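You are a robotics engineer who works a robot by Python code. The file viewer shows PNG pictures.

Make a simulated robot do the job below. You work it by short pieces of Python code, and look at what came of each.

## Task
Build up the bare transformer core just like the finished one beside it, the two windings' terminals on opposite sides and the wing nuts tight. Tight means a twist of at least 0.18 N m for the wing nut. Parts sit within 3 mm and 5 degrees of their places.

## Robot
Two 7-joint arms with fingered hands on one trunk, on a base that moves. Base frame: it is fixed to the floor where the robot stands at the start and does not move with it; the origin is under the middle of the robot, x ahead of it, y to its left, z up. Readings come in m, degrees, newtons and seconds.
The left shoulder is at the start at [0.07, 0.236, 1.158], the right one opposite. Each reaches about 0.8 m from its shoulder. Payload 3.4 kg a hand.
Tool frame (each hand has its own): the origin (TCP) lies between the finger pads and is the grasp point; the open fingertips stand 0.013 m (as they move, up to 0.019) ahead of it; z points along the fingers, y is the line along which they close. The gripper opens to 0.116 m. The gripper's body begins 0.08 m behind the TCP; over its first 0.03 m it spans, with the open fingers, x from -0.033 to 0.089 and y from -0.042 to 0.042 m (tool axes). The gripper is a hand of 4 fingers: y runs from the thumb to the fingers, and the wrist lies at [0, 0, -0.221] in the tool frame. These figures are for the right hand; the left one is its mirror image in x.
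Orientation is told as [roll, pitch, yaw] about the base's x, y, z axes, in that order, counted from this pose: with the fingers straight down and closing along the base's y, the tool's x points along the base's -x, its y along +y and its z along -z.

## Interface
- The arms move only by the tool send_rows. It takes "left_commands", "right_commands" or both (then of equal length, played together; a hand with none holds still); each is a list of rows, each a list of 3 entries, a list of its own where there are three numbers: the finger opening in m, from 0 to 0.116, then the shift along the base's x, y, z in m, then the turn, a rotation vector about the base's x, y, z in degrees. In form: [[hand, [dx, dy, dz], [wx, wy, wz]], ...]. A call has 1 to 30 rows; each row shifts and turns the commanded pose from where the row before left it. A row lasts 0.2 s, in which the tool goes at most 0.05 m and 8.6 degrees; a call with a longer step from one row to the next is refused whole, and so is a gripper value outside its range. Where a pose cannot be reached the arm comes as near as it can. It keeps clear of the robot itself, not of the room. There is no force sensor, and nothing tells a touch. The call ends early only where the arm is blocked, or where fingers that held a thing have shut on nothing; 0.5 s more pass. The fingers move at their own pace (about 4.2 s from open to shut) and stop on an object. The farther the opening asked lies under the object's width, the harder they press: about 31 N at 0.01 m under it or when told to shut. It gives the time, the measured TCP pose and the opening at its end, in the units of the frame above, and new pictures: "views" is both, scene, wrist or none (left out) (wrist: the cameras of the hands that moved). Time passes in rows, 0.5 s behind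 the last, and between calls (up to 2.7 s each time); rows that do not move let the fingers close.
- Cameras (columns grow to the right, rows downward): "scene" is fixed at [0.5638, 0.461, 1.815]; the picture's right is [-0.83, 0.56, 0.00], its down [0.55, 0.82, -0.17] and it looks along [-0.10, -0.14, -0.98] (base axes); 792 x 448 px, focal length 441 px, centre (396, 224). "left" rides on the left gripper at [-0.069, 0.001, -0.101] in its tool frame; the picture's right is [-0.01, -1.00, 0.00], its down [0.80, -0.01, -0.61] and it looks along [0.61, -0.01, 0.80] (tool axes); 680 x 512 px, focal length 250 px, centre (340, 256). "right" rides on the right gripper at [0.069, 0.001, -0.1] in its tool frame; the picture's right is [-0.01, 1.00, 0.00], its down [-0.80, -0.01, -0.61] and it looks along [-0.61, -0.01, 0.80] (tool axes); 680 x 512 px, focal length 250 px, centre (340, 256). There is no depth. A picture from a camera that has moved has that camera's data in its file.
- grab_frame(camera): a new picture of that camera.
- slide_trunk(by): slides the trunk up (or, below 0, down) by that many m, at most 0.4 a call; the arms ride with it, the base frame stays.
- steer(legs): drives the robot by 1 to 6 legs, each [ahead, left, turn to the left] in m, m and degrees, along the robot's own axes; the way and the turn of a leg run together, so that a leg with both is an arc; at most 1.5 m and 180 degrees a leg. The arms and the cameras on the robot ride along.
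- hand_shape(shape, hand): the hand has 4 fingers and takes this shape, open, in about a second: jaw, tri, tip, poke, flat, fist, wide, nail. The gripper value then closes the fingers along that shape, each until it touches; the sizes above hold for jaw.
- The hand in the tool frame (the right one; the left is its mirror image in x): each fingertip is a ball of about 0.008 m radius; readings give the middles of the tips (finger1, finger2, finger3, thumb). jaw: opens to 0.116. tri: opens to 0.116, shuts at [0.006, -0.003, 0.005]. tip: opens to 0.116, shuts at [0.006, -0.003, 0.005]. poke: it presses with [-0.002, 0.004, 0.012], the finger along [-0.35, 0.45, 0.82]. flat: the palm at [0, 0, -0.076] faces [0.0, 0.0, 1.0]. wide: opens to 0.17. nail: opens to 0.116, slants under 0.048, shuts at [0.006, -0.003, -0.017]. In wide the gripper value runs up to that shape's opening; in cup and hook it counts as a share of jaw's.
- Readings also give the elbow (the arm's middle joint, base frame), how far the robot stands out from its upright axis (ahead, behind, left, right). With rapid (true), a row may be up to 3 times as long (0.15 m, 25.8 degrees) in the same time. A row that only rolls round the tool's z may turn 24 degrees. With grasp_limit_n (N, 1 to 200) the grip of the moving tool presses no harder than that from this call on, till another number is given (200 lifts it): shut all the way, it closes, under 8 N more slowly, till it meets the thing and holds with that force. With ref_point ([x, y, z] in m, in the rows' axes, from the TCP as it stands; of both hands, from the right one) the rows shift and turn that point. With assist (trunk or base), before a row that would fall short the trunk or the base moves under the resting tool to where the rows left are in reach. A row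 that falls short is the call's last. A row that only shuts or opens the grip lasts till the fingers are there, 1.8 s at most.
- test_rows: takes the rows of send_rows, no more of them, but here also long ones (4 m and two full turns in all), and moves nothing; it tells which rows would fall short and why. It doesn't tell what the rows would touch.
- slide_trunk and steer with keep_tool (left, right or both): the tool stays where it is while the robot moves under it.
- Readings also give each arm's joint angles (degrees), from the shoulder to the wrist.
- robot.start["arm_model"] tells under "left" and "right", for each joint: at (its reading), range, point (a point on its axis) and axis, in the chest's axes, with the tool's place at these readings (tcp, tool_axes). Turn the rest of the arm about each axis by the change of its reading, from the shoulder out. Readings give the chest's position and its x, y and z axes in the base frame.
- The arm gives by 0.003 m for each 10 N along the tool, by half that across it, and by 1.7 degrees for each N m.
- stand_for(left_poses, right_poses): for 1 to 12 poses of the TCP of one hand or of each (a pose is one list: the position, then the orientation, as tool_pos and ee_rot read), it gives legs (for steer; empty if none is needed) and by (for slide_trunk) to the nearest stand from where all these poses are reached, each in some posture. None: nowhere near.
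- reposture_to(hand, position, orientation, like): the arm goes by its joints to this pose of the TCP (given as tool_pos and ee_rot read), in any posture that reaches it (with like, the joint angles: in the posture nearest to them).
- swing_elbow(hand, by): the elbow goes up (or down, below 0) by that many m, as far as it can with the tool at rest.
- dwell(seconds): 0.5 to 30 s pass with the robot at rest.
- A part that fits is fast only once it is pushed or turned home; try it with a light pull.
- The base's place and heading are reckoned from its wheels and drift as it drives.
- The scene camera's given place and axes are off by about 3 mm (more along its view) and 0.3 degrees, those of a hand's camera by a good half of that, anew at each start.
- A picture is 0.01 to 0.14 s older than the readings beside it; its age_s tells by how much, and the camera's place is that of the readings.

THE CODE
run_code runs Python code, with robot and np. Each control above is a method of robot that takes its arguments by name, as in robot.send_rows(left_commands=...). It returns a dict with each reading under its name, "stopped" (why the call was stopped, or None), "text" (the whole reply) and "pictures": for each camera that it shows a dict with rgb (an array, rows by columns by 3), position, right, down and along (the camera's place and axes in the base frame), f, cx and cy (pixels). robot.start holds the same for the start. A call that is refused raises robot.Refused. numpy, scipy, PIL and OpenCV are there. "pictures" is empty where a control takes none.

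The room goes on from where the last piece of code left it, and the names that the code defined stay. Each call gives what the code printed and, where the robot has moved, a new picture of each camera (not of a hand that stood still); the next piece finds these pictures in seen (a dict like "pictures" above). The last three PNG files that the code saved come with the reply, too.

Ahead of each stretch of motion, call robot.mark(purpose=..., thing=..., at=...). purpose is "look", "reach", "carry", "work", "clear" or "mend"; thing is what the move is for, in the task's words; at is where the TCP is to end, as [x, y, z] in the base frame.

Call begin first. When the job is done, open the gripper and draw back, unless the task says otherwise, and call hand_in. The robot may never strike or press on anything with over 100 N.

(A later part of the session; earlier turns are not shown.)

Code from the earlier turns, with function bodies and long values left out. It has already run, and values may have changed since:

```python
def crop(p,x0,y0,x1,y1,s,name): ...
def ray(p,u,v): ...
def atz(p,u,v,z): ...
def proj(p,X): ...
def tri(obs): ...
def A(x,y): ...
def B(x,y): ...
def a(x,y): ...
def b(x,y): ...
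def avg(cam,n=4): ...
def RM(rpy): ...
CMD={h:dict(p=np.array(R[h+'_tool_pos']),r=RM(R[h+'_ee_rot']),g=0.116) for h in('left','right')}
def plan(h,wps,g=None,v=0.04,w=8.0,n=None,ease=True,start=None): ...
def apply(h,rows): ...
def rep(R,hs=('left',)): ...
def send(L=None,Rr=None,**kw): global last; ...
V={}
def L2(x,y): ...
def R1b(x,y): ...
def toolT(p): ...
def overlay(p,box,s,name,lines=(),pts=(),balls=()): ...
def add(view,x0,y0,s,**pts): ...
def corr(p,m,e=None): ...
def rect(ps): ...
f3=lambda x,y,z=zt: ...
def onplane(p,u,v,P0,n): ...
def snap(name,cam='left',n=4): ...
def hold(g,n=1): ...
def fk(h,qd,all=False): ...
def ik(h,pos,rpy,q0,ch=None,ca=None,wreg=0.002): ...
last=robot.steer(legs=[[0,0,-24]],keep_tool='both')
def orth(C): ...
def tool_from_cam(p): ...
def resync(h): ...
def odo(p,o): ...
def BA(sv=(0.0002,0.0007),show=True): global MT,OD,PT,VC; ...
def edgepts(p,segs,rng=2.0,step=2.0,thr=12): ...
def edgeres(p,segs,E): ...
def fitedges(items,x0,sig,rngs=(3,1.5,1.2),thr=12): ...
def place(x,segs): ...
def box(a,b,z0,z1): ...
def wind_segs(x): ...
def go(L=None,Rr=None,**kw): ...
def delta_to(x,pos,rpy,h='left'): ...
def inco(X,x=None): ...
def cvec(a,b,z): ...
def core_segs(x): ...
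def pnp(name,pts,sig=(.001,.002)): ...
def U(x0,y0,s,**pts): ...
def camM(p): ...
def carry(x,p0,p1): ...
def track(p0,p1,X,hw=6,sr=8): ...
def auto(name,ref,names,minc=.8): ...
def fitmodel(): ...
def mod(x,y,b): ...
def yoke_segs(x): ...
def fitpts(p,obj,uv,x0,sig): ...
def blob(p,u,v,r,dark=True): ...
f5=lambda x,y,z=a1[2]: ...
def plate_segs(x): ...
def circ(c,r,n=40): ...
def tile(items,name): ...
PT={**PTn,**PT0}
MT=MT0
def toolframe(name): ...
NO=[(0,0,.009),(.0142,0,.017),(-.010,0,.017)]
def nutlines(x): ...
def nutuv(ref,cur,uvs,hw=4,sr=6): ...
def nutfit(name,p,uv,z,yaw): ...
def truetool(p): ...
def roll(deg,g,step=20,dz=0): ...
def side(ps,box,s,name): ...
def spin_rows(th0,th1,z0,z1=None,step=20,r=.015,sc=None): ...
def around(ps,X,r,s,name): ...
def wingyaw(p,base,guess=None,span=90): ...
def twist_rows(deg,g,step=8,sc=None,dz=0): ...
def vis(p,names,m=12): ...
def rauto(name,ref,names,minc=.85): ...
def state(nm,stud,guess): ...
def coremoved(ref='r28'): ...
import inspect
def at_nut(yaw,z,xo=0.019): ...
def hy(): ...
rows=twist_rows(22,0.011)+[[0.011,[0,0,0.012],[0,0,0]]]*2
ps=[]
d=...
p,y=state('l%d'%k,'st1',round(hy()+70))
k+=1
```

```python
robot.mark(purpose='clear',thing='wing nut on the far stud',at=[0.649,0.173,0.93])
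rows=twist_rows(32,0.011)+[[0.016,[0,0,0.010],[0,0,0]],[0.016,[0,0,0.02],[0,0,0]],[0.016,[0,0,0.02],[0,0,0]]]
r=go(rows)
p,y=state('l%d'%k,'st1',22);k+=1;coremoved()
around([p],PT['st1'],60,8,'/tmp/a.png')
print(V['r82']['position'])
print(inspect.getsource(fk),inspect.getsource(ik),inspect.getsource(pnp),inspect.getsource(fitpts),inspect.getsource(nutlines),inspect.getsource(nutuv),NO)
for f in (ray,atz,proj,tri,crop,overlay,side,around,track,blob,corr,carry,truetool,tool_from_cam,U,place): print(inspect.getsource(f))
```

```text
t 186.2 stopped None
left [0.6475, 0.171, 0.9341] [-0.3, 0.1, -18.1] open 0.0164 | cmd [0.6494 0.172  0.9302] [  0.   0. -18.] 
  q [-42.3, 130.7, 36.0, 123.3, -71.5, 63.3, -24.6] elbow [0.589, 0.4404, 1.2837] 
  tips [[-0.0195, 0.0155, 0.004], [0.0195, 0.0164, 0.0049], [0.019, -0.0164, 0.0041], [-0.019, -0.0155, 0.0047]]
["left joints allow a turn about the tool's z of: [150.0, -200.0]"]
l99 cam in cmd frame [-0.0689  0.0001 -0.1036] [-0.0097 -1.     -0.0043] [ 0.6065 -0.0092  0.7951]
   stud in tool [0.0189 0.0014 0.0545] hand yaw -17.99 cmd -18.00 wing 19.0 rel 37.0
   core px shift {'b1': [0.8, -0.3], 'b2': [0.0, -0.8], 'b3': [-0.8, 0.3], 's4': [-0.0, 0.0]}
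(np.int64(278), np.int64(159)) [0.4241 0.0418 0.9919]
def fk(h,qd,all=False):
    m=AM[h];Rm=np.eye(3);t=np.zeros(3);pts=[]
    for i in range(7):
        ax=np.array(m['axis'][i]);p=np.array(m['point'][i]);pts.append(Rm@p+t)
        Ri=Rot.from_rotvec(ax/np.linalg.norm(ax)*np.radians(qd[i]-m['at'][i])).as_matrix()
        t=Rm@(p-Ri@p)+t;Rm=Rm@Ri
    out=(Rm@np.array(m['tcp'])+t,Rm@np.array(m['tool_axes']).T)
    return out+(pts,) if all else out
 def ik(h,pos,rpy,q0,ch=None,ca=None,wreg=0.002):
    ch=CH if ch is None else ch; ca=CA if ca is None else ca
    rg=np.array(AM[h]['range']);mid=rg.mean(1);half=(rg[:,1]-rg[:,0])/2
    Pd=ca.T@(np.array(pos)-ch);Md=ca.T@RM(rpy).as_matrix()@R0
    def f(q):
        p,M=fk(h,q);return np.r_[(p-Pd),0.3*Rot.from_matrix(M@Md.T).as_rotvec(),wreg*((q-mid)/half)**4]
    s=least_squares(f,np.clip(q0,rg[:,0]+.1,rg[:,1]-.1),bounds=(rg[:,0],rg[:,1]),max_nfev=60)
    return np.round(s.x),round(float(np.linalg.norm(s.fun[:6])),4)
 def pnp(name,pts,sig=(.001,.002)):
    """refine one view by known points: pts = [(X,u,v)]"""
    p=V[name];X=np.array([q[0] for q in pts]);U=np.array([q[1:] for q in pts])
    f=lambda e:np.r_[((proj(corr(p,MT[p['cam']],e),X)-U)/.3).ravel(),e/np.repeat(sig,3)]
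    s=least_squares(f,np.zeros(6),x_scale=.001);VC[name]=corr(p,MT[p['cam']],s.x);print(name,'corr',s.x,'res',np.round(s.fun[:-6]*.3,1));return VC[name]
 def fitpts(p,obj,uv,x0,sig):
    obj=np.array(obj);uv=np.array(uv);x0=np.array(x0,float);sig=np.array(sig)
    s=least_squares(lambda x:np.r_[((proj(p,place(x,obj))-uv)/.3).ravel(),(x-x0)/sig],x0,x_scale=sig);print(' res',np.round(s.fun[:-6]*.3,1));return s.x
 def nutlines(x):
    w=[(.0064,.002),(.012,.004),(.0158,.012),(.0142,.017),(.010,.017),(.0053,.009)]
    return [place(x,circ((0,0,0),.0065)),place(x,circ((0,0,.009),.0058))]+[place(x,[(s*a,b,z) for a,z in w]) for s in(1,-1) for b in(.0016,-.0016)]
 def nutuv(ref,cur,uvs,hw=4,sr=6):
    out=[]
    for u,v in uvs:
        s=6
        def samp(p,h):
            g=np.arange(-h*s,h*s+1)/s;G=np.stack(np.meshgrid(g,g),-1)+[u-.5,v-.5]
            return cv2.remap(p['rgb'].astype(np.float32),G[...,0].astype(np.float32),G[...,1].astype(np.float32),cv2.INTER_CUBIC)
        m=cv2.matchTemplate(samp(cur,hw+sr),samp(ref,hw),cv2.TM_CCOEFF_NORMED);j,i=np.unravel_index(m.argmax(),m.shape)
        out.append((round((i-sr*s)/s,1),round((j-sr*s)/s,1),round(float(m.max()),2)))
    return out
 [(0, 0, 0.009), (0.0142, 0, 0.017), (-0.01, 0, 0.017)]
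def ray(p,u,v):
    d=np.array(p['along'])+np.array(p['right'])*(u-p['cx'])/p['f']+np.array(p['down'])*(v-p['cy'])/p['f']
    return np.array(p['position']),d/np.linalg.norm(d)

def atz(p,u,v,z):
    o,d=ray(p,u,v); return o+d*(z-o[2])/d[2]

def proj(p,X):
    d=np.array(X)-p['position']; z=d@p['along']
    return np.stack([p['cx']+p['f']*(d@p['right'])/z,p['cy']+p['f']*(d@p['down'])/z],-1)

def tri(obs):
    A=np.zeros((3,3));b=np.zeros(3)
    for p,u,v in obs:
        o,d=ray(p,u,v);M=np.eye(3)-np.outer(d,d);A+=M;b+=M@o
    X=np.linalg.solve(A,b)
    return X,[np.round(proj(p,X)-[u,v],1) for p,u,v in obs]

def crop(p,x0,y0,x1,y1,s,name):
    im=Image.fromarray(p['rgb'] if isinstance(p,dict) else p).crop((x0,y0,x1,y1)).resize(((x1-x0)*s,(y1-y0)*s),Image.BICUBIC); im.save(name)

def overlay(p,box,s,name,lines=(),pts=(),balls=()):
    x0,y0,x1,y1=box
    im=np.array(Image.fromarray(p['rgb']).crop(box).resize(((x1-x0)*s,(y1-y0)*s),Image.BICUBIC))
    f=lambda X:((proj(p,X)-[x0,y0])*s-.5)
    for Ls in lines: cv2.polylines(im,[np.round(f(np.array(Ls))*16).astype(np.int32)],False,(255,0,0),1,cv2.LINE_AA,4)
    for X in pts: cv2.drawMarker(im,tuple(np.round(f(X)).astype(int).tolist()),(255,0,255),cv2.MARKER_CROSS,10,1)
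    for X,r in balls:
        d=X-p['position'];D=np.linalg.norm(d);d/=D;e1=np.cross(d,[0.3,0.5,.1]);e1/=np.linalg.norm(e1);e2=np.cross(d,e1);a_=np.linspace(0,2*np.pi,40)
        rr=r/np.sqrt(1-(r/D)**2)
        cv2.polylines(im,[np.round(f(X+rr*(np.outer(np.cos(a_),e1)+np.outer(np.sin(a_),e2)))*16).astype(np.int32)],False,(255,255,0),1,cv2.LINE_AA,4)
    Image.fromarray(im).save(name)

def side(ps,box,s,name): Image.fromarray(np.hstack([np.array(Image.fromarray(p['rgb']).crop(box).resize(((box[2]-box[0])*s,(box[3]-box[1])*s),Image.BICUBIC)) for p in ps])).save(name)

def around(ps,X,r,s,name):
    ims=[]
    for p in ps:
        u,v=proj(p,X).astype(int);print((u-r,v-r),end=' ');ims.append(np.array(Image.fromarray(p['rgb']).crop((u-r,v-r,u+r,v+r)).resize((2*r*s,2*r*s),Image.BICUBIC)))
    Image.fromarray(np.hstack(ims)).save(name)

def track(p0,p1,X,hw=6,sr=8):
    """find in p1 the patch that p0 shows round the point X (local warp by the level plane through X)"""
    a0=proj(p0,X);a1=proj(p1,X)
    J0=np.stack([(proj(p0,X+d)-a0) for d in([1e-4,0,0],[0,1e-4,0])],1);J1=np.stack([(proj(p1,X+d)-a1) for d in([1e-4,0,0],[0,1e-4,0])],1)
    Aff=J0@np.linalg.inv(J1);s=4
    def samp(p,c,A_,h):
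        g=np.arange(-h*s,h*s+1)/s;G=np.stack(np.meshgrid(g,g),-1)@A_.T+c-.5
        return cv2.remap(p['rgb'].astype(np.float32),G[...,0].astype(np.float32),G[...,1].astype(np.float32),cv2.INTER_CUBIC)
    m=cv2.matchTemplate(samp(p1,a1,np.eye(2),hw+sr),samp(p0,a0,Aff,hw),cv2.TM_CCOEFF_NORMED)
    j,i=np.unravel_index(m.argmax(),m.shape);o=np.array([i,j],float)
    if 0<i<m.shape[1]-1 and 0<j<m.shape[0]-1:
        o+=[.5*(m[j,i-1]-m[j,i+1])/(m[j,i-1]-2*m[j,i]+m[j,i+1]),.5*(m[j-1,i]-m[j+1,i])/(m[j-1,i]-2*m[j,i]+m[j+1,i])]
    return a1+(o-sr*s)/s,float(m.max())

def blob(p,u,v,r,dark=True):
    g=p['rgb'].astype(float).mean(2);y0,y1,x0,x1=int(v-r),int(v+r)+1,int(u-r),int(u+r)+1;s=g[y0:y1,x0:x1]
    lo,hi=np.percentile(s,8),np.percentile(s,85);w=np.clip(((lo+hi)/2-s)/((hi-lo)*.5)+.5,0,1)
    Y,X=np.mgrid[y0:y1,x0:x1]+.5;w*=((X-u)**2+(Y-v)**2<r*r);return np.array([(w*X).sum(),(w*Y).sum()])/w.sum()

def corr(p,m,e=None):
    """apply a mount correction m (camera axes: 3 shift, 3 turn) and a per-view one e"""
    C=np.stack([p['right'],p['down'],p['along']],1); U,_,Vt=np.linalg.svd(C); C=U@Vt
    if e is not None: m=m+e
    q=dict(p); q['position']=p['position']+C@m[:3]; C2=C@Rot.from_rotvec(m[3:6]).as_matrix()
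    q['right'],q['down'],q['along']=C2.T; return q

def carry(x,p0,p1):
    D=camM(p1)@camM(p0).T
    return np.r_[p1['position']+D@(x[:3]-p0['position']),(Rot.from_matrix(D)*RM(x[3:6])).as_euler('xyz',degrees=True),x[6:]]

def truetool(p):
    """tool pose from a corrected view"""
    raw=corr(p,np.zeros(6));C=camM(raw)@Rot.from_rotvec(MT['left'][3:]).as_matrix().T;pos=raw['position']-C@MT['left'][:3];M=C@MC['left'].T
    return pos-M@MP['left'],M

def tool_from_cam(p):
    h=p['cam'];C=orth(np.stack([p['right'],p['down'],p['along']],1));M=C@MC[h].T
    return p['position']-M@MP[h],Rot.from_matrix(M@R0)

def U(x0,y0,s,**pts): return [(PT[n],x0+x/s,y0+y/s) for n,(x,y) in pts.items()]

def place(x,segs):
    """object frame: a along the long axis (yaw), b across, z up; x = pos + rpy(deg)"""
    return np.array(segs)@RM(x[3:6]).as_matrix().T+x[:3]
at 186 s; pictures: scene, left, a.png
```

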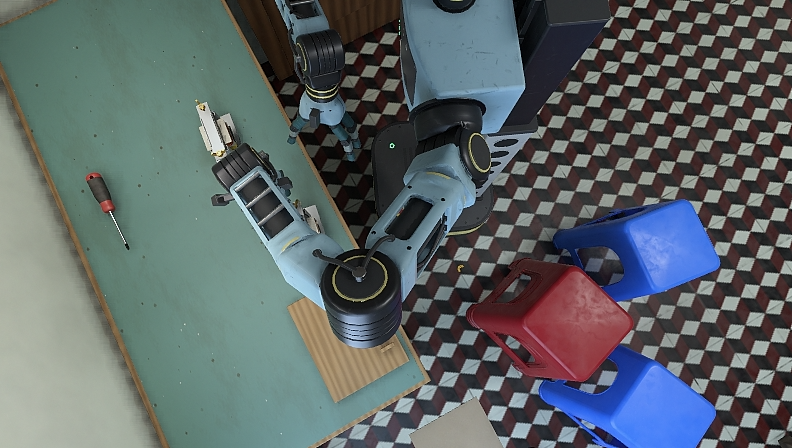

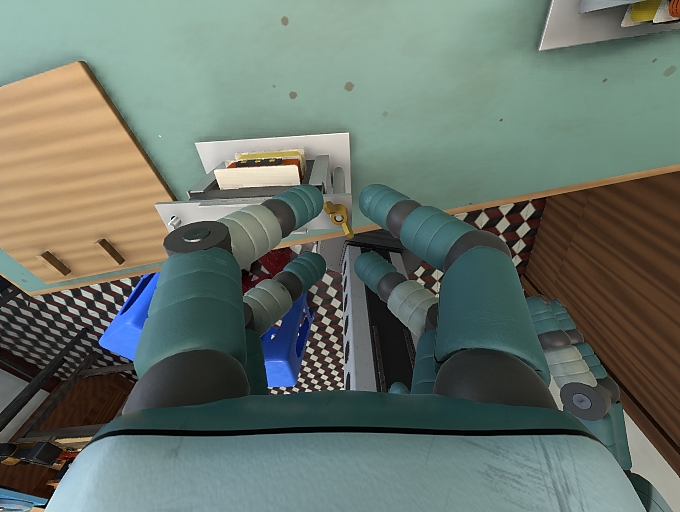

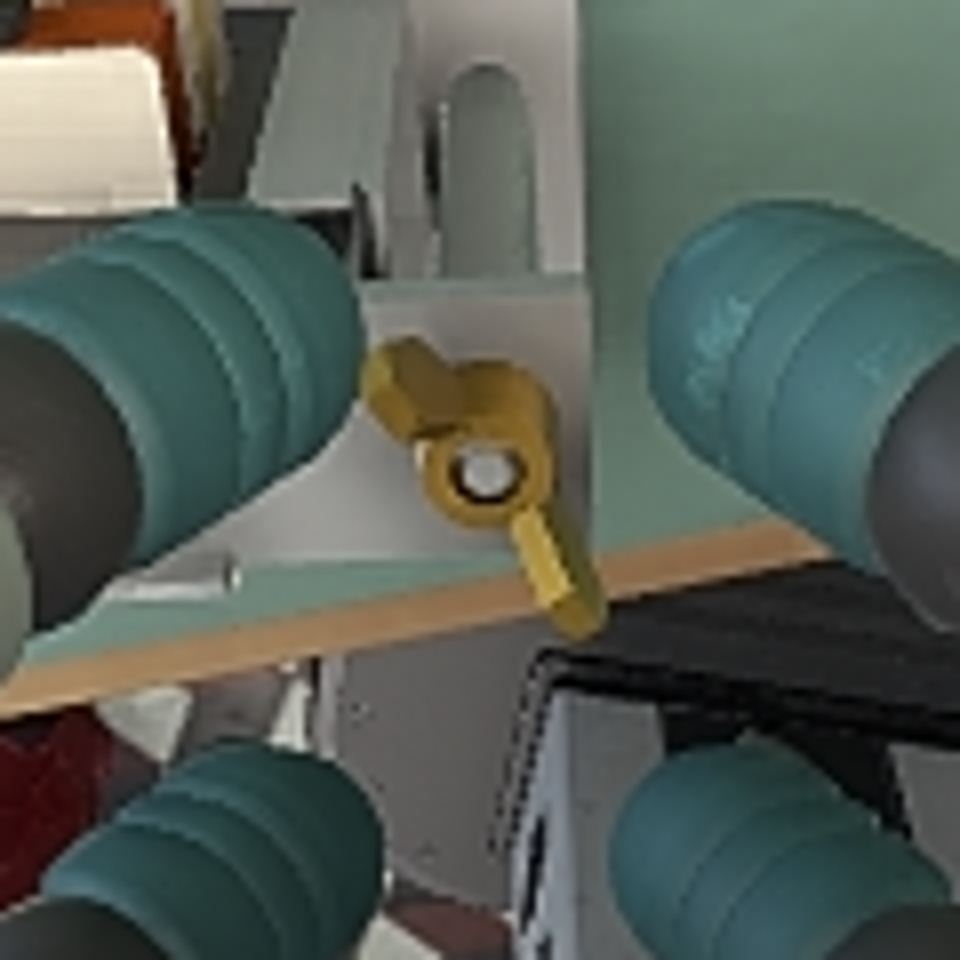

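```python
FN=np.array([0.27,0.506,0.0])
vs=[corr(V[n],MT['left']) for n in ('l88','l89','l90','l91')]
sc_=avg('scene',6)
around(vs+[sc_],FN,14,12,'/tmp/a.png')
def goldc(p,X,r=14):
    u,v=proj(p,X).astype(int);im=p['rgb'][max(v-r,0):v+r,u-r:u+r].astype(float)
    w=np.clip(np.minimum(im[...,0],im[...,1]*1.3)-im[...,2]-35,0,40);Y,Xx=np.mgrid[max(v-r,0):v+r,u-r:u+r]+.5
    return (w*Xx).sum()/max(w.sum(),1e-9),(w*Y).sum()/max(w.sum(),1e-9),w.sum()/40
obs=[]
for q in vs+[sc_]:
    g=goldc(q,FN);print(g)
    if g[2]>8: obs.append((q,g[0],g[1]));print('  ',atz(q,g[0],g[1],0.006))
print(tri(obs))
CH=np.array(last['chest position']);CA=np.array(last['chest axes']).T
wp=[((0.62,0.42,0.93),[0,0,-8]),((0.47,0.57,0.85),[0,0,0]),((0.33,0.55,0.62),[0,0,8]),((0.30,0.51,0.46),[0,0,11])]
rows=plan('left',wp,g=0.036,v=0.045);print(len(rows))
print(robot.test_rows(left_commands=rows)['text'])
q=np.array(last['left_joint angles'])
for p_,r_ in wp:
    q,e=ik('left',p_,r_,q);print(q,e,CH+CA@fk('left',q,True)[2][3])
```

```text
(np.int64(415), np.int64(175)) (np.int64(454), np.int64(129)) (np.int64(479), np.int64(62)) (np.int64(484), np.int64(16)) (np.int64(447), np.int64(256)) (np.float64(426.13136427784934), np.float64(188.87863866875514), np.float64(161.20250000000001))
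   [0.2854 0.4984 0.006 ]
(np.float64(468.9096058421495), np.float64(144.80877258683643), np.float64(26.702500000000004))
   [0.2705 0.5075 0.006 ]
(np.float64(494.8510371019574), np.float64(75.91355536079463), np.float64(42.7875))
   [0.2681 0.5068 0.006 ]
(np.float64(500.9471151694195), np.float64(30.86104023991764), np.float64(55.8525))
   [0.2681 0.511  0.006 ]
(np.float64(459.80263157894734), np.float64(267.91762013729976), np.float64(17.48))
   [0.2715 0.4948 0.006 ]
(array([0.2782, 0.4975, 0.0251]), [array([3.2, 1.6]), array([-0.5, -0.4]), array([-1.6,  0.8]), array([-2.8,  0.5]), array([-0.3,  1.2])])
22
every row is in reach
left fingertips at the last pose, as now bent (base frame): [[0.315, 0.529, 0.459], [0.278, 0.521, 0.458], [0.284, 0.49, 0.459], [0.321, 0.497, 0.458]]
[ 59. 123. -69. 137. -83.  74. -54.] 0.0 [0.3903 0.6016 1.2324]
[  12.  146.  -98.  136.  -40.   11. -119.] 0.0001 [0.4073 0.5159 1.3638]
[ -20.   84.  -93.  109.  -45.  -33. -103.] 0.0 [0.4746 0.5851 1.1053]
[ -17.   49.  -89.   68.  -43.  -24. -101.] 0.0 [0.4032 0.531  0.9659]
at 186 s; pictures: scene, a.png
```

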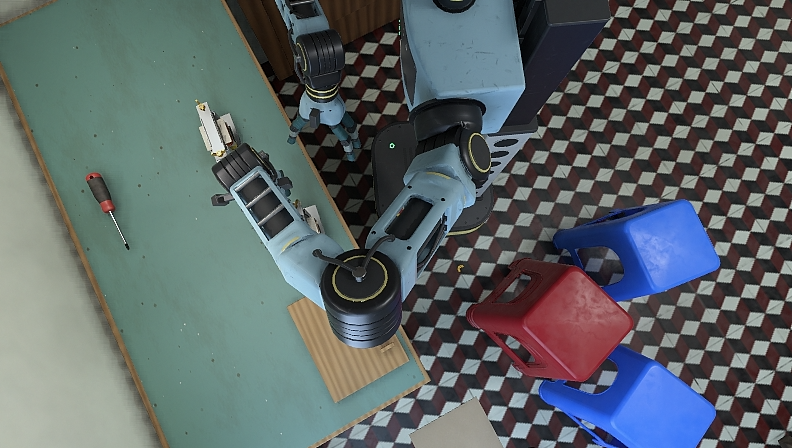

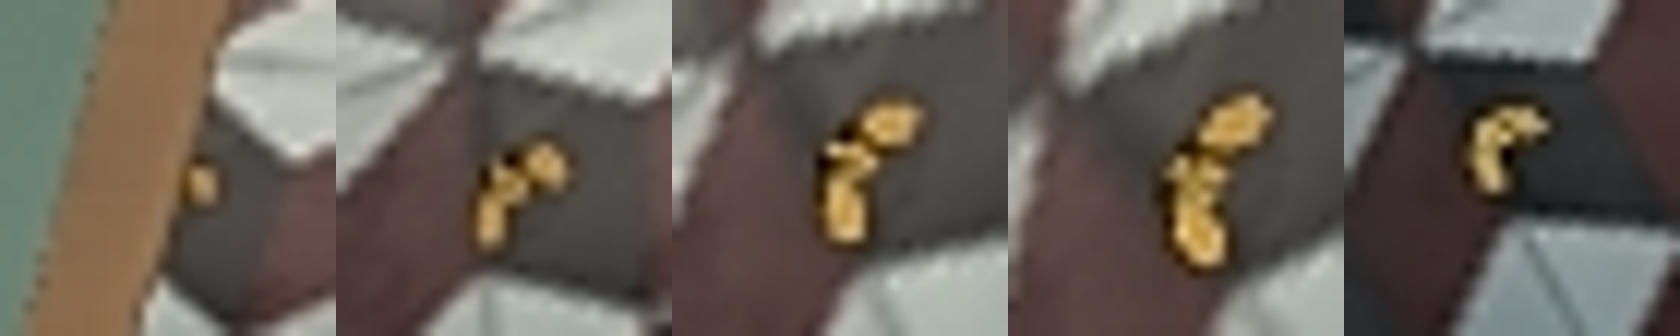

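```python
FN=np.array([0.269,0.507,0.0])
robot.mark(purpose='mend',thing='fallen wing nut',at=[0.286,0.515,0.014])
wp=[((0.62,0.42,0.94),[0,0,-5]),((0.47,0.57,0.85),[0,0,7]),((0.33,0.55,0.62),[0,0,18]),((0.286,0.518,0.465),[0,0,23.5])]
L=plan('left',wp,g=0.036,v=0.045)
Rr=plan('right',[(CMD['right']['p']+[-0.06,-0.05,-0.02],None)],v=0.02)
Rr+=hold(0.116,len(L)-len(Rr))
r=go(L,Rr);print(r['text'])
```

```text
t 190.8 stopped None
left [0.3651, 0.5528, 0.6873] [-0.1, 0.1, 15.0] open 0.0363 | cmd [0.286 0.518 0.465] [ 0.   0.  23.5] 
  q [-66.3, -15.6, 51.3, 122.3, -136.1, 69.7, -103.2] elbow [0.1296, 0.4025, 1.0309] 
  tips [[-0.019, 0.0255, 0.0038], [0.0187, 0.0263, 0.0047], [0.0193, -0.0266, 0.005], [-0.0188, -0.0262, 0.0052]]
right [0.4418, 0.0577, 0.905] [-0.1, -22.2, 40.5] open 0.1155 | cmd [0.4418 0.0586 0.904 ] [ -0.1 -22.   40.5] 
  q [75.7, 30.0, -91.1, 140.1, 60.9, -77.6, -47.8] elbow [0.3038, -0.2922, 1.0965] 
  tips [[0.0194, 0.0659, 0.005], [-0.0189, 0.0658, 0.0057], [-0.0192, -0.0666, 0.0047], [0.0184, -0.0657, 0.0051]]
["left hand out of reach, approached as far as the arm can: row 17 (row 17: the arm would meet the robot's body; short by 0.04 m and 2.0 degrees)", "left joints allow a turn about the tool's z of: [70.0, 0.0]", "right joints allow a turn about the tool's z of: [250.0, -290.0]"]
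clock: 190.8
left_tool_pos: [0.3651, 0.5528, 0.6873]
left_ee_rot: [-0.1, 0.1, 15.0]
left_opening: 0.0363
left_shape: jaw
left_fingertips: [[-0.019, 0.0255, 0.0038], [0.0187, 0.0263, 0.0047], [0.0193, -0.0266, 0.005], [-0.0188, -0.0262, 0.0052]]
left_joint angles: [-66.3, -15.6, 51.3, 122.3, -136.1, 69.7, -103.2]
left_elbow: [0.1296, 0.4025, 1.0309]
left hand out of reach, approached as far as the arm can: row 17 (row 17: the arm would meet the robot's body; short by 0.04 m and 2.0 degrees)
right_tool_pos: [0.4418, 0.0577, 0.905]
right_ee_rot: [-0.1, -22.2, 40.5]
right_opening: 0.1155
right_shape: jaw
right_fingertips: [[0.0194, 0.0659, 0.005], [-0.0189, 0.0658, 0.0057], [-0.0192, -0.0666, 0.0047], [0.0184, -0.0657, 0.0051]]
right_joint angles: [75.7, 30.0, -91.1, 140.1, 60.9, -77.6, -47.8]
right_elbow: [0.3038, -0.2922, 1.0965]
left joints allow a turn about the tool's z of: [70.0, 0.0]
right joints allow a turn about the tool's z of: [250.0, -290.0]
trunk travel left (down, up): [-0.665, 0.275]
robot x, y, heading: [0.1923, 0.1637, -28.0]
stands out: [0.382, 0.263, 0.499, 0.407]
chest position: [0.1931, 0.1635, 1.1577]
chest axes: [[0.882, -0.4713, -0.0004], [0.4713, 0.882, -0.0004], [0.0005, 0.0002, 1.0]]
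at 191 s; pictures: scene, right, left
```

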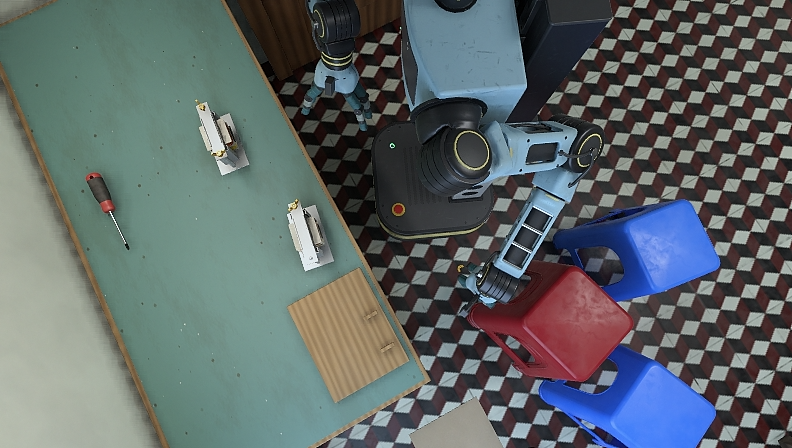

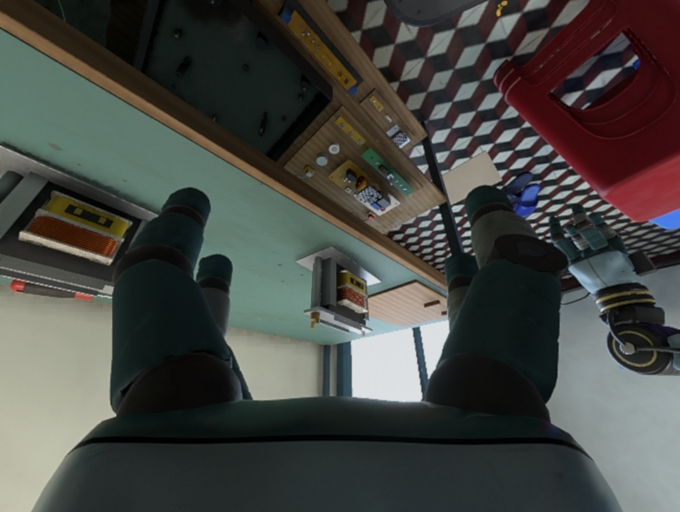

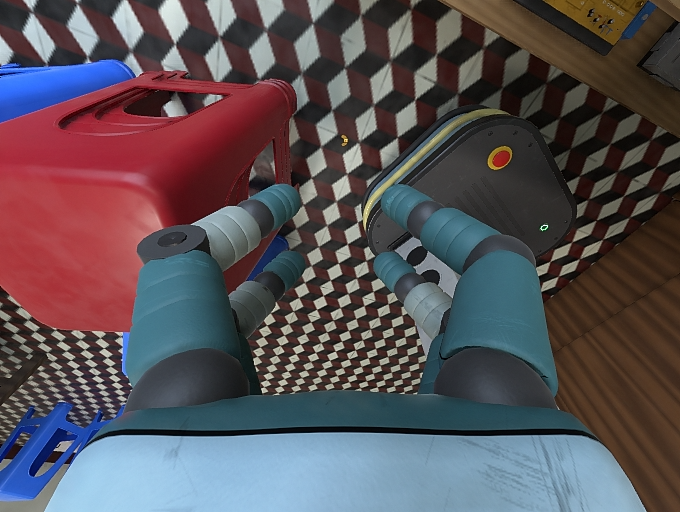

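```python
resync('left');CMD['left']['g']=0.036
for wp in ([((0.286,0.518,0.465),[0,0,23.5])],[((0.36,0.56,0.53),[0,0,20]),((0.286,0.518,0.45),[0,0,23.5])]):
    L=plan('left',wp,g=0.036,v=0.04);print(robot.test_rows(left_commands=L)['text'])
for q0 in ([-50,10,20,70,-120,40,-100],[-30,35,-30,68,-80,30,-100]):
    q,e=ik('left',(0.286,0.518,0.45),[0,0,23.5],q0,wreg=1e-5);print(q,e,CH+CA@fk('left',q,True)[2][3])
p=snap('l100');around([p],FN,16,20,'/tmp/a.png');k=101
```

```text
left at [0.3659 0.5527 0.686 ] [-0.1525  0.0526 15.0853]
every row is in reach
left fingertips at the last pose, as now bent (base frame): [[0.294, 0.551, 0.46], [0.259, 0.536, 0.459], [0.28, 0.488, 0.459], [0.314, 0.503, 0.459]]
every row is in reach
left fingertips at the last pose, as now bent (base frame): [[0.294, 0.551, 0.445], [0.259, 0.536, 0.444], [0.279, 0.488, 0.444], [0.314, 0.503, 0.444]]
[ -49.    4.   19.   62. -130.   22.  -96.] 0.0 [0.2142 0.4516 0.9593]
[ -38.   41.  -52.   62.  -46.  -13. -111.] 0.0 [0.3349 0.5389 0.9732]
l100 cam in cmd frame [-0.0687  0.0007 -0.1006] [-0.0095 -0.9999  0.0003] [ 0.6081 -0.0056  0.7939]
(np.int64(329), np.int64(123))
at 191 s; pictures: scene, a.png
```

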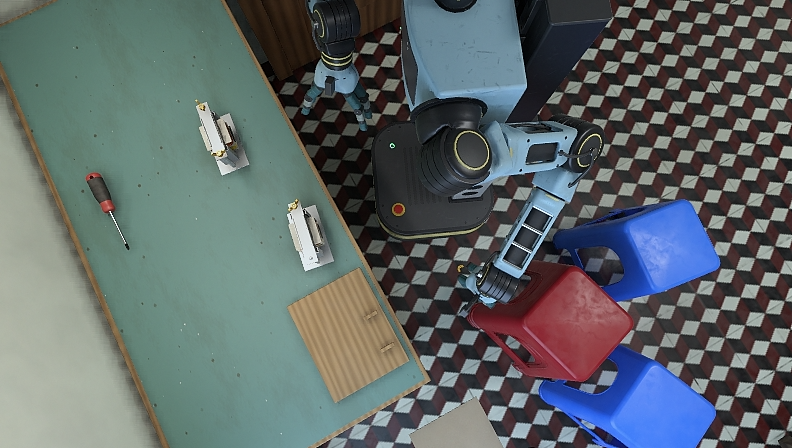

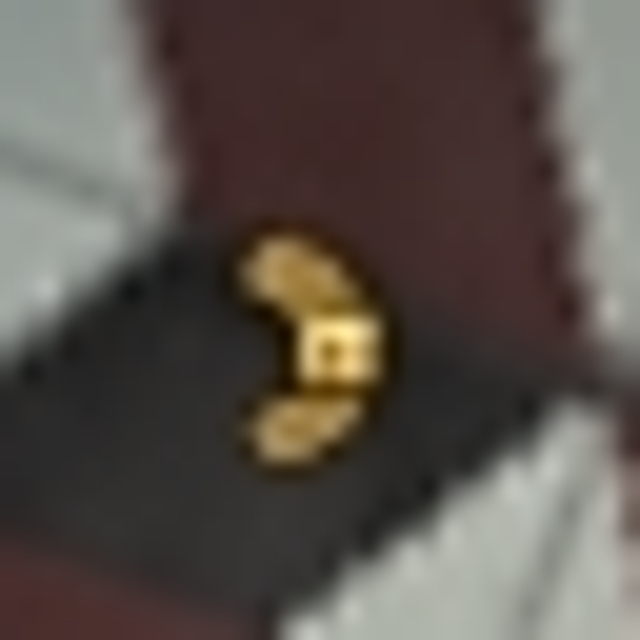

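```python
L=plan('left',[((0.35,0.545,0.53),[0,0,15]),((0.287,0.512,0.45),[0,0,15])],g=0.036,v=0.04)
r=go(L)
assert np.linalg.norm(np.array(r['left_tool_pos'])-CMD['left']['p'])<0.01 and r['left_elbow'][1]<0.56 and r['left_elbow'][0]<0.45
last=robot.slide_trunk(by=-0.38);print(last['text'])
resync('left');resync('right')
p=snap('l101');around([p],FN,50,10,'/tmp/a.png');k=102
```

```text
t 193.0 stopped None
left [0.2879, 0.5126, 0.4486] [-0.1, 0.1, 15.0] open 0.0363 | cmd [0.287 0.512 0.45 ] [ 0.  0. 15.] 
  q [-42.3, -8.4, 40.3, 62.1, -136.3, 31.1, -122.4] elbow [0.2066, 0.3995, 0.9419] 
  tips [[-0.019, 0.0255, 0.0038], [0.0187, 0.0263, 0.0047], [0.0193, -0.0266, 0.005], [-0.0188, -0.0262, 0.0052]]
["left joints allow a turn about the tool's z of: [140.0, -20.0]"]
clock: 198.0
left_tool_pos: [0.288, 0.5138, 0.0702]
left_ee_rot: [-0.1, 0.1, 15.0]
left_opening: 0.0363
left_shape: jaw
left_fingertips: [[-0.019, 0.0255, 0.0038], [0.0187, 0.0263, 0.0047], [0.0193, -0.0266, 0.005], [-0.0188, -0.0262, 0.0052]]
left_joint angles: [-42.3, -8.7, 40.9, 62.6, -136.8, 31.6, -122.6]
left_elbow: [0.207, 0.3963, 0.5602]
right_tool_pos: [0.44, 0.0586, 0.5263]
right_ee_rot: [-0.1, -22.2, 40.5]
right_opening: 0.1155
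right_shape: jaw
right_fingertips: [[0.0194, 0.0659, 0.005], [-0.0189, 0.0658, 0.0057], [-0.0192, -0.0666, 0.0047], [0.0184, -0.0657, 0.0051]]
right_joint angles: [75.9, 30.1, -91.0, 140.3, 61.1, -77.6, -47.7]
right_elbow: [0.3065, -0.2919, 0.7164]
trunk travel left (down, up): [-0.285, 0.655]
robot x, y, heading: [0.1923, 0.1637, -28.0]
stands out: [0.382, 0.263, 0.427, 0.408]
chest position: [0.1938, 0.1634, 0.7773]
chest axes: [[0.882, -0.4713, -0.0005], [0.4713, 0.882, -0.0003], [0.0006, 0.0001, 1.0]]
left at [0.2889 0.5129 0.069 ] [-0.211   0.0943 14.8747]
right at [0.4402 0.0584 0.5254] [ -0.0269 -22.084   40.3394]
l101 cam in cmd frame [-0.0687  0.0007 -0.1006] [-0.0095 -1.      0.0002] [ 0.6081 -0.0055  0.7939]
(np.int64(290), np.int64(162))
at 198 s; pictures: scene, right, left, a.png
```

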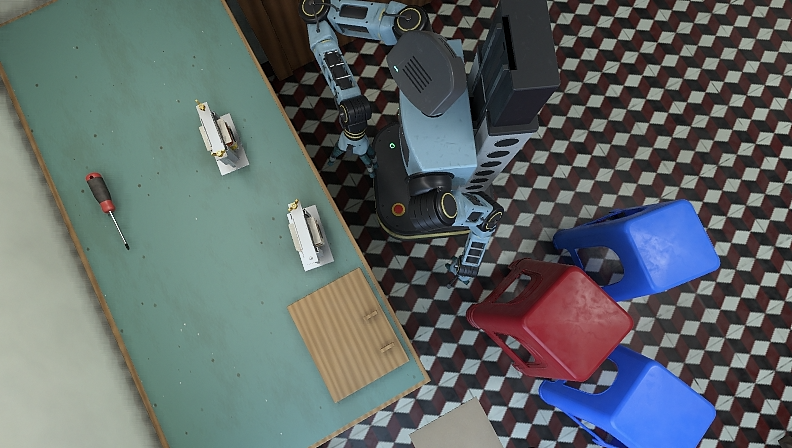

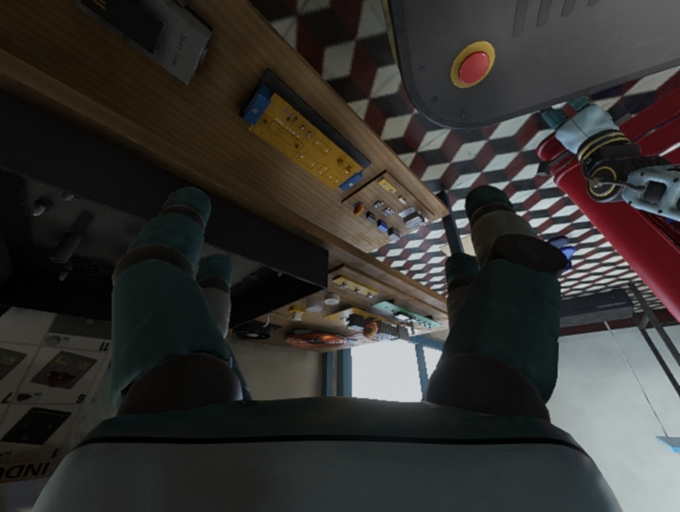

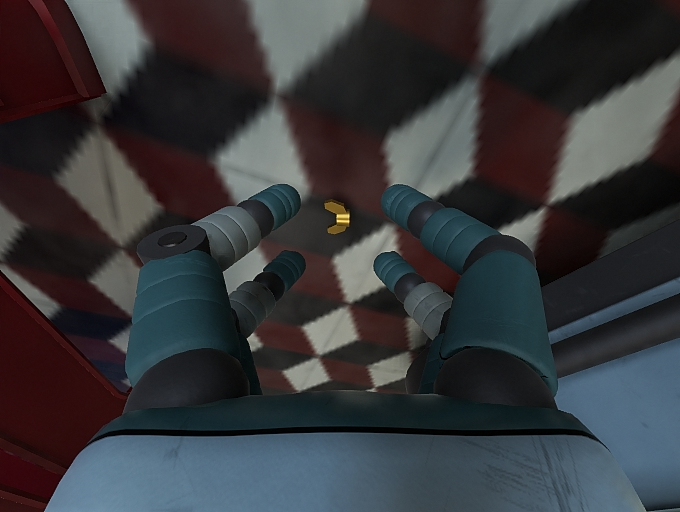

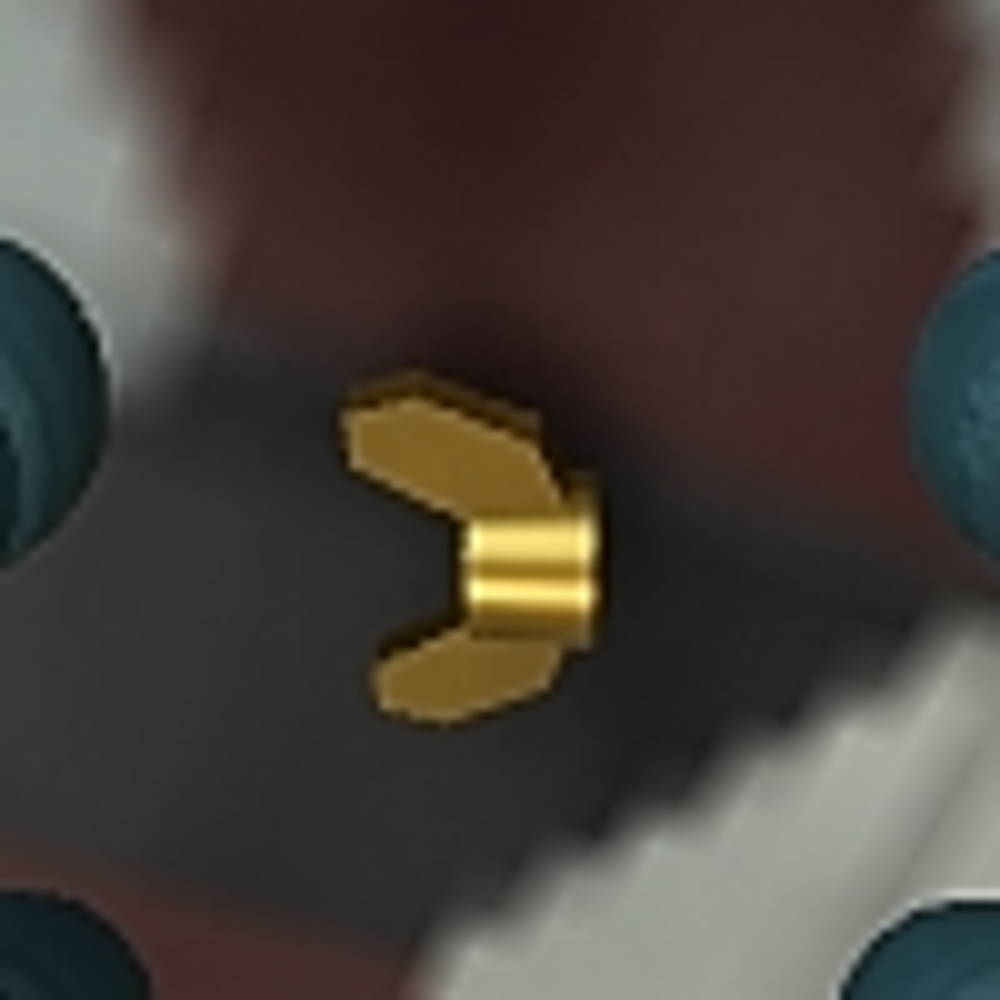

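```python
b_=-.0016
WO=[(.0142,b_,.017),(.010,b_,.017),(.0158,b_,.012),(.012,b_,.004),(.0053,b_,.009),(-.010,b_,.017),(-.0142,b_,.017),(-.0158,b_,.012),(-.012,b_,.004),(-.0053,b_,.009)]
uv=np.array([(342,420),(352,468),(418,397),(535,445),(462,520),(373,680),(383,713),(445,723),(550,685),(468,632)])/10+[290,162]
xf=fitpts(p,WO,uv,[0.269,0.5,0.005,-90,0,15],[.02,.02,.002,10,20,10]);print(xf)
print(place(xf,[(0,0,0),(0,0,.009),(.0158,0,.012),(-.0158,0,.012),(.0142,0,.017),(-.0142,0,.017)]))
overlay(p,(310,190,370,245),16,'/tmp/a.png',nutlines(xf))
print(tri([(p,290+53,162+57),(corr(V['l100'],MT['left']),329+340/20,123+350/20),(vs[2],479+(855-672)/12,62+160/12)]))
```

```text
res [ 0.2  0.2 -0.2  0.1 -0.4  0.4 -0.2 -0.3  0.5 -0.2  0.2 -0.5 -0.4  0.1
 -0.   0.4 -0.5  0.5  0.7 -0.5]
[  0.2695   0.5007   0.0058 -91.8333 -12.4645  18.305 ]
[[0.2695 0.5007 0.0058]
 [0.2667 0.5093 0.0055]
 [0.2804 0.517  0.0088]
 [0.2511 0.5073 0.002 ]
 [0.2774 0.5212 0.0083]
 [0.2511 0.5125 0.0022]]
(array([0.2674, 0.5054, 0.0043]), [array([-0.5, -1.5]), array([0.4, 0.3]), array([0.3, 0. ])])
at 198 s; pictures: a.png
```

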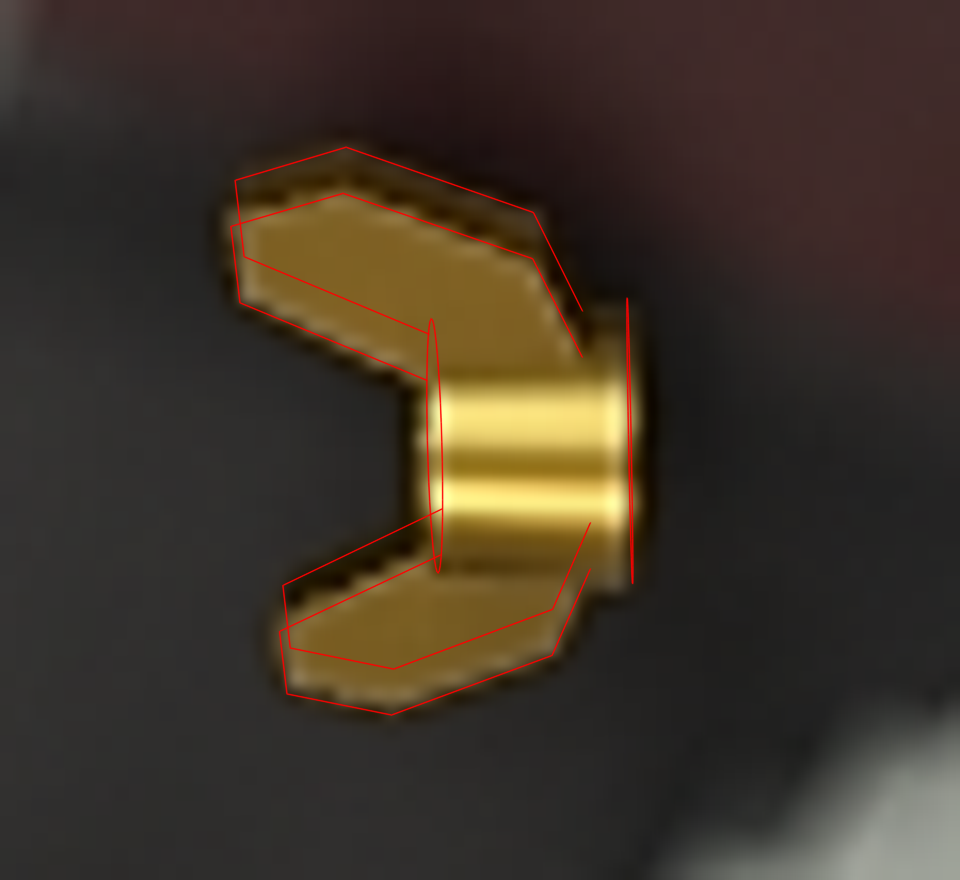

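```python
HC=place(xf,[(0,0,.0045)])[0]
def over(X,yaw,z,xo=0.019): return np.r_[X[:2]+xo*np.array([np.cos(np.radians(yaw)),np.sin(np.radians(yaw))]),z]
r=go(plan('left',[(over(HC,18,0.022),[0,0,18])],g=0.030,v=0.016))
p2=snap('l102');k=103
u,v=proj(p2,HC).astype(int);print(u-35,v-35)
overlay(p2,(u-35,v-35,u+35,v+35),14,'/tmp/a.png',nutlines(xf))
crop(p2,u-35,v-35,u+35,v+35,14,'/tmp/b.png')
```

```text
t 199.4 stopped None
left [0.2843, 0.5119, 0.0225] [0.2, -0.1, 18.1] open 0.0294 | cmd [0.2862 0.5109 0.022 ] [ 0.  0. 18.] 
  q [-30.5, -0.2, 39.9, 35.5, -119.1, 21.4, -138.6] elbow [0.2659, 0.41, 0.5303] 
  tips [[-0.019, 0.023, 0.0046], [0.0183, 0.0232, 0.0053], [0.0188, -0.0229, 0.0037], [-0.0184, -0.0226, 0.0044]]
["left joints allow a turn about the tool's z of: [40.0, -340.0]"]
l102 cam in cmd frame [-0.0678  0.0023 -0.0998] [-0.0117 -0.9999  0.0052] [ 0.604  -0.0029  0.797 ]
309 218
at 199 s; pictures: scene, left, a.png, b.png
```

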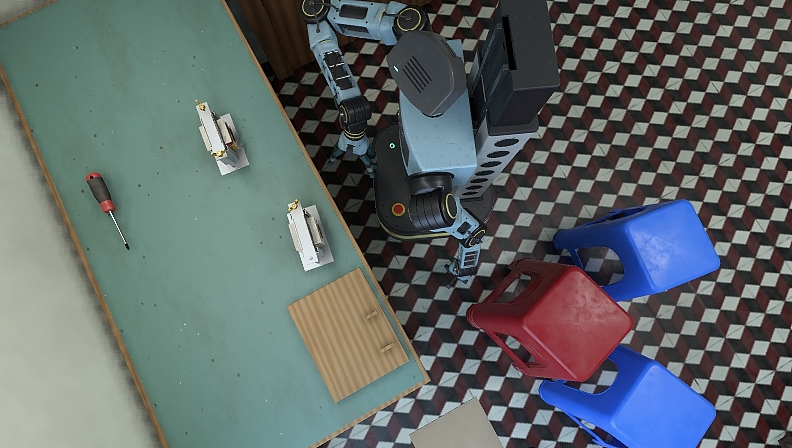

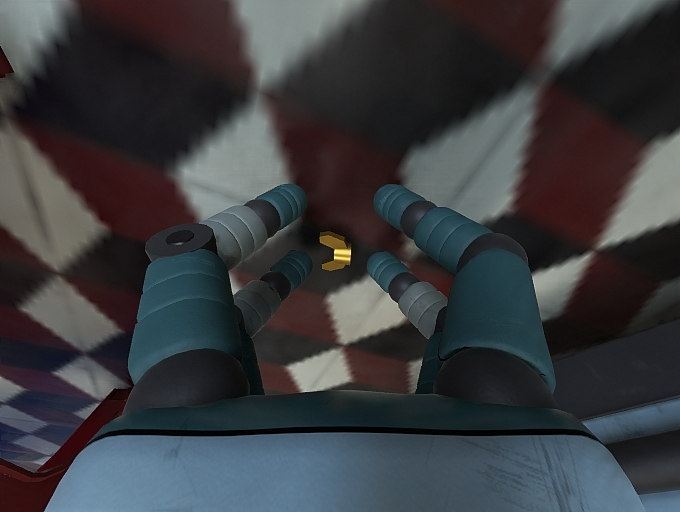

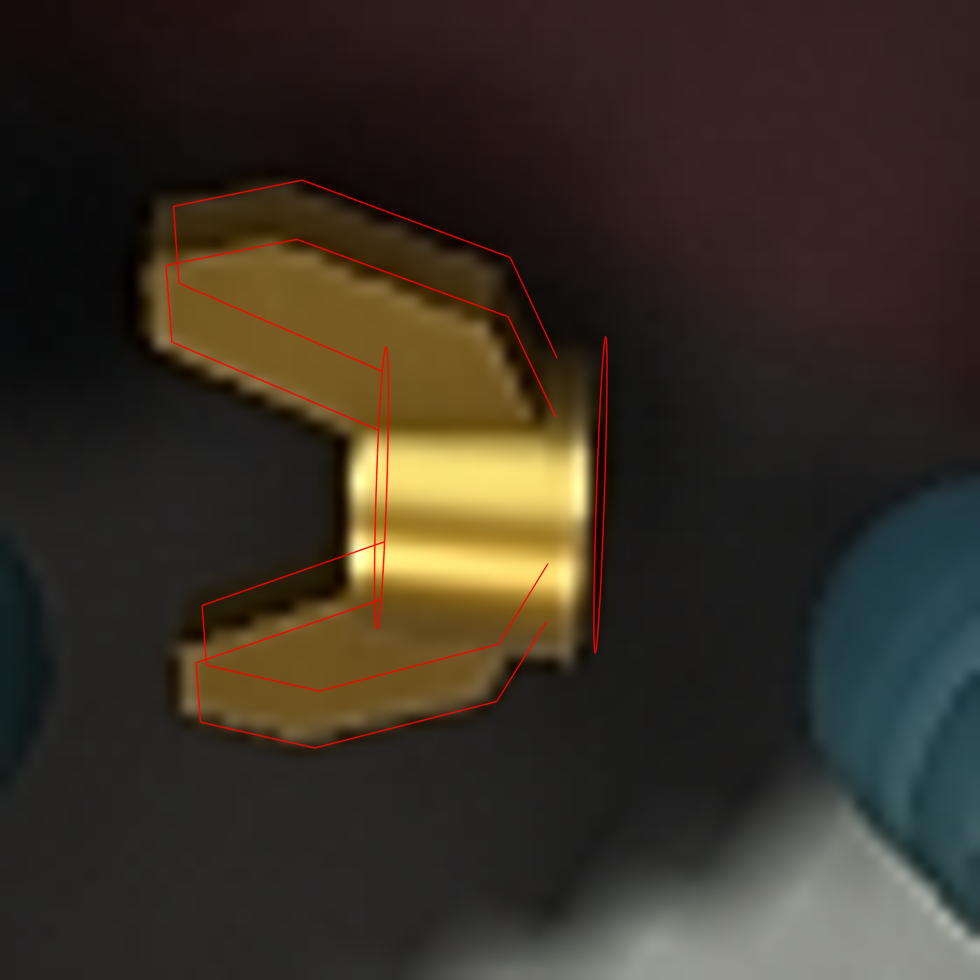

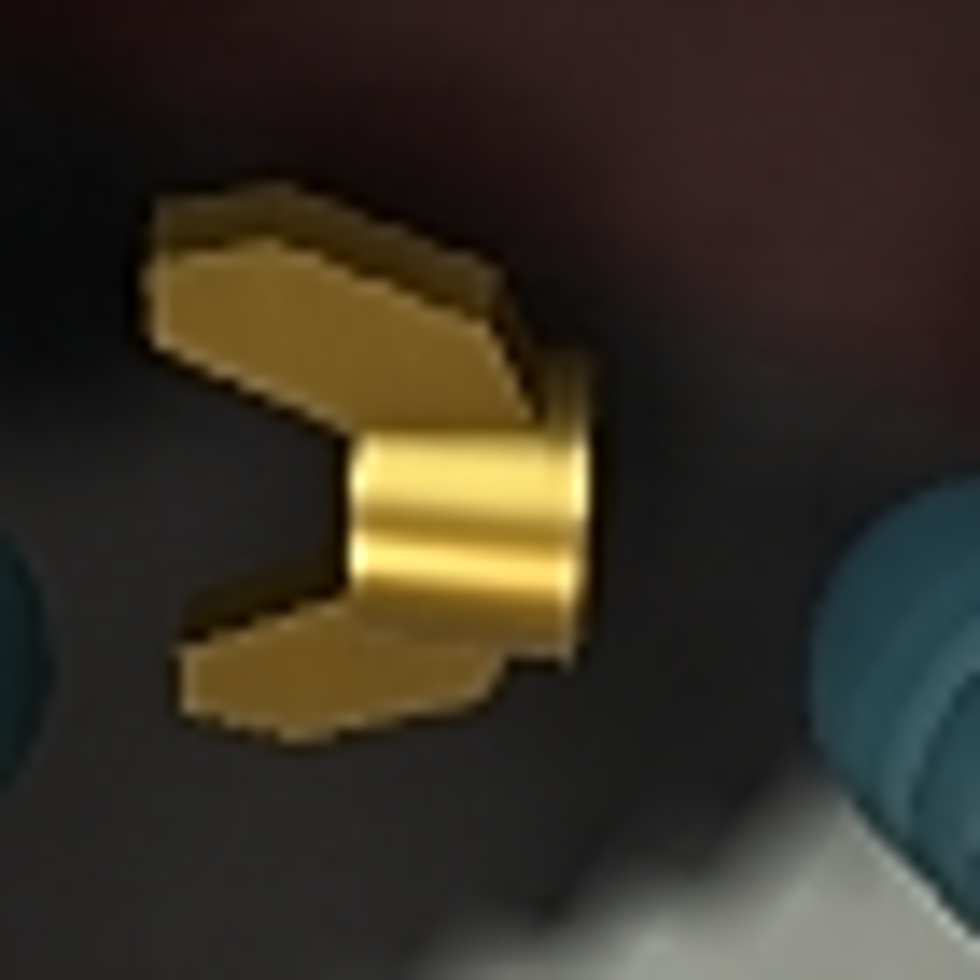

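```python
uv=np.array([(143,268),(150,343),(272,241),(487,320),(355,432),(178,655),(182,712),(292,743),(483,700),(352,600)])/14+[309,218]
xf2=fitpts(p2,WO,uv,xf,[.003,.003,.0007,3,5,3]);print(xf2)
t,M=truetool(p2);HC2=place(xf2,[(0,0,.0045)])[0];d=M.T@(HC2-t);print('hub in tool',d)
sh=M@(d-[0.0187,0,0.0068]);print(sh)
r=go([[0.030,(sh/2).tolist(),[0,0,0]]]*2)
p3=snap('l103');k=104
u,v=proj(p3,HC).astype(int);print(u-45,v-45)
t,M=truetool(p3);print(M.T@(HC2-t))
overlay(p3,(u-45,v-45,u+45,v+45),11,'/tmp/a.png',nutlines(xf2),pts=[t+M@[.0187,0,.005],t+M@[.0187,0,.0072],HC2])
```

```text
res [-0.  -0.1 -0.1 -0.1  0.1  0.1 -0.2  0.1  0.1 -0.  -0.1  0.1 -0.1  0.2
  0.2 -0.1 -0.5 -0.1  0.5 -0.2]
[  0.2692   0.5015   0.0059 -92.8995 -13.4     18.3174]
hub in tool [ 0.0187 -0.0011  0.015 ]
[ 0.0004 -0.001  -0.0082]
t 200.3 stopped None
left [0.2857, 0.5107, 0.0148] [0.2, -0.1, 18.2] open 0.0297 | cmd [0.2866 0.5098 0.0138] [ 0.  0. 18.] 
  q [-26.6, 1.9, 41.4, 27.3, -111.6, 19.8, -148.6] elbow [0.2884, 0.4125, 0.5226] 
  tips [[-0.019, 0.023, 0.0046], [0.0183, 0.0232, 0.0053], [0.0188, -0.0229, 0.0037], [-0.0184, -0.0226, 0.0044]]
["left joints allow a turn about the tool's z of: [20.0, -350.0]"]
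l103 cam in cmd frame [-0.0677  0.0013 -0.1005] [-0.0131 -1.      0.0038] [ 0.6039 -0.0049  0.7972]
294 216
[0.0187 0.0013 0.0075]
at 200 s; pictures: scene, left, a.png
```

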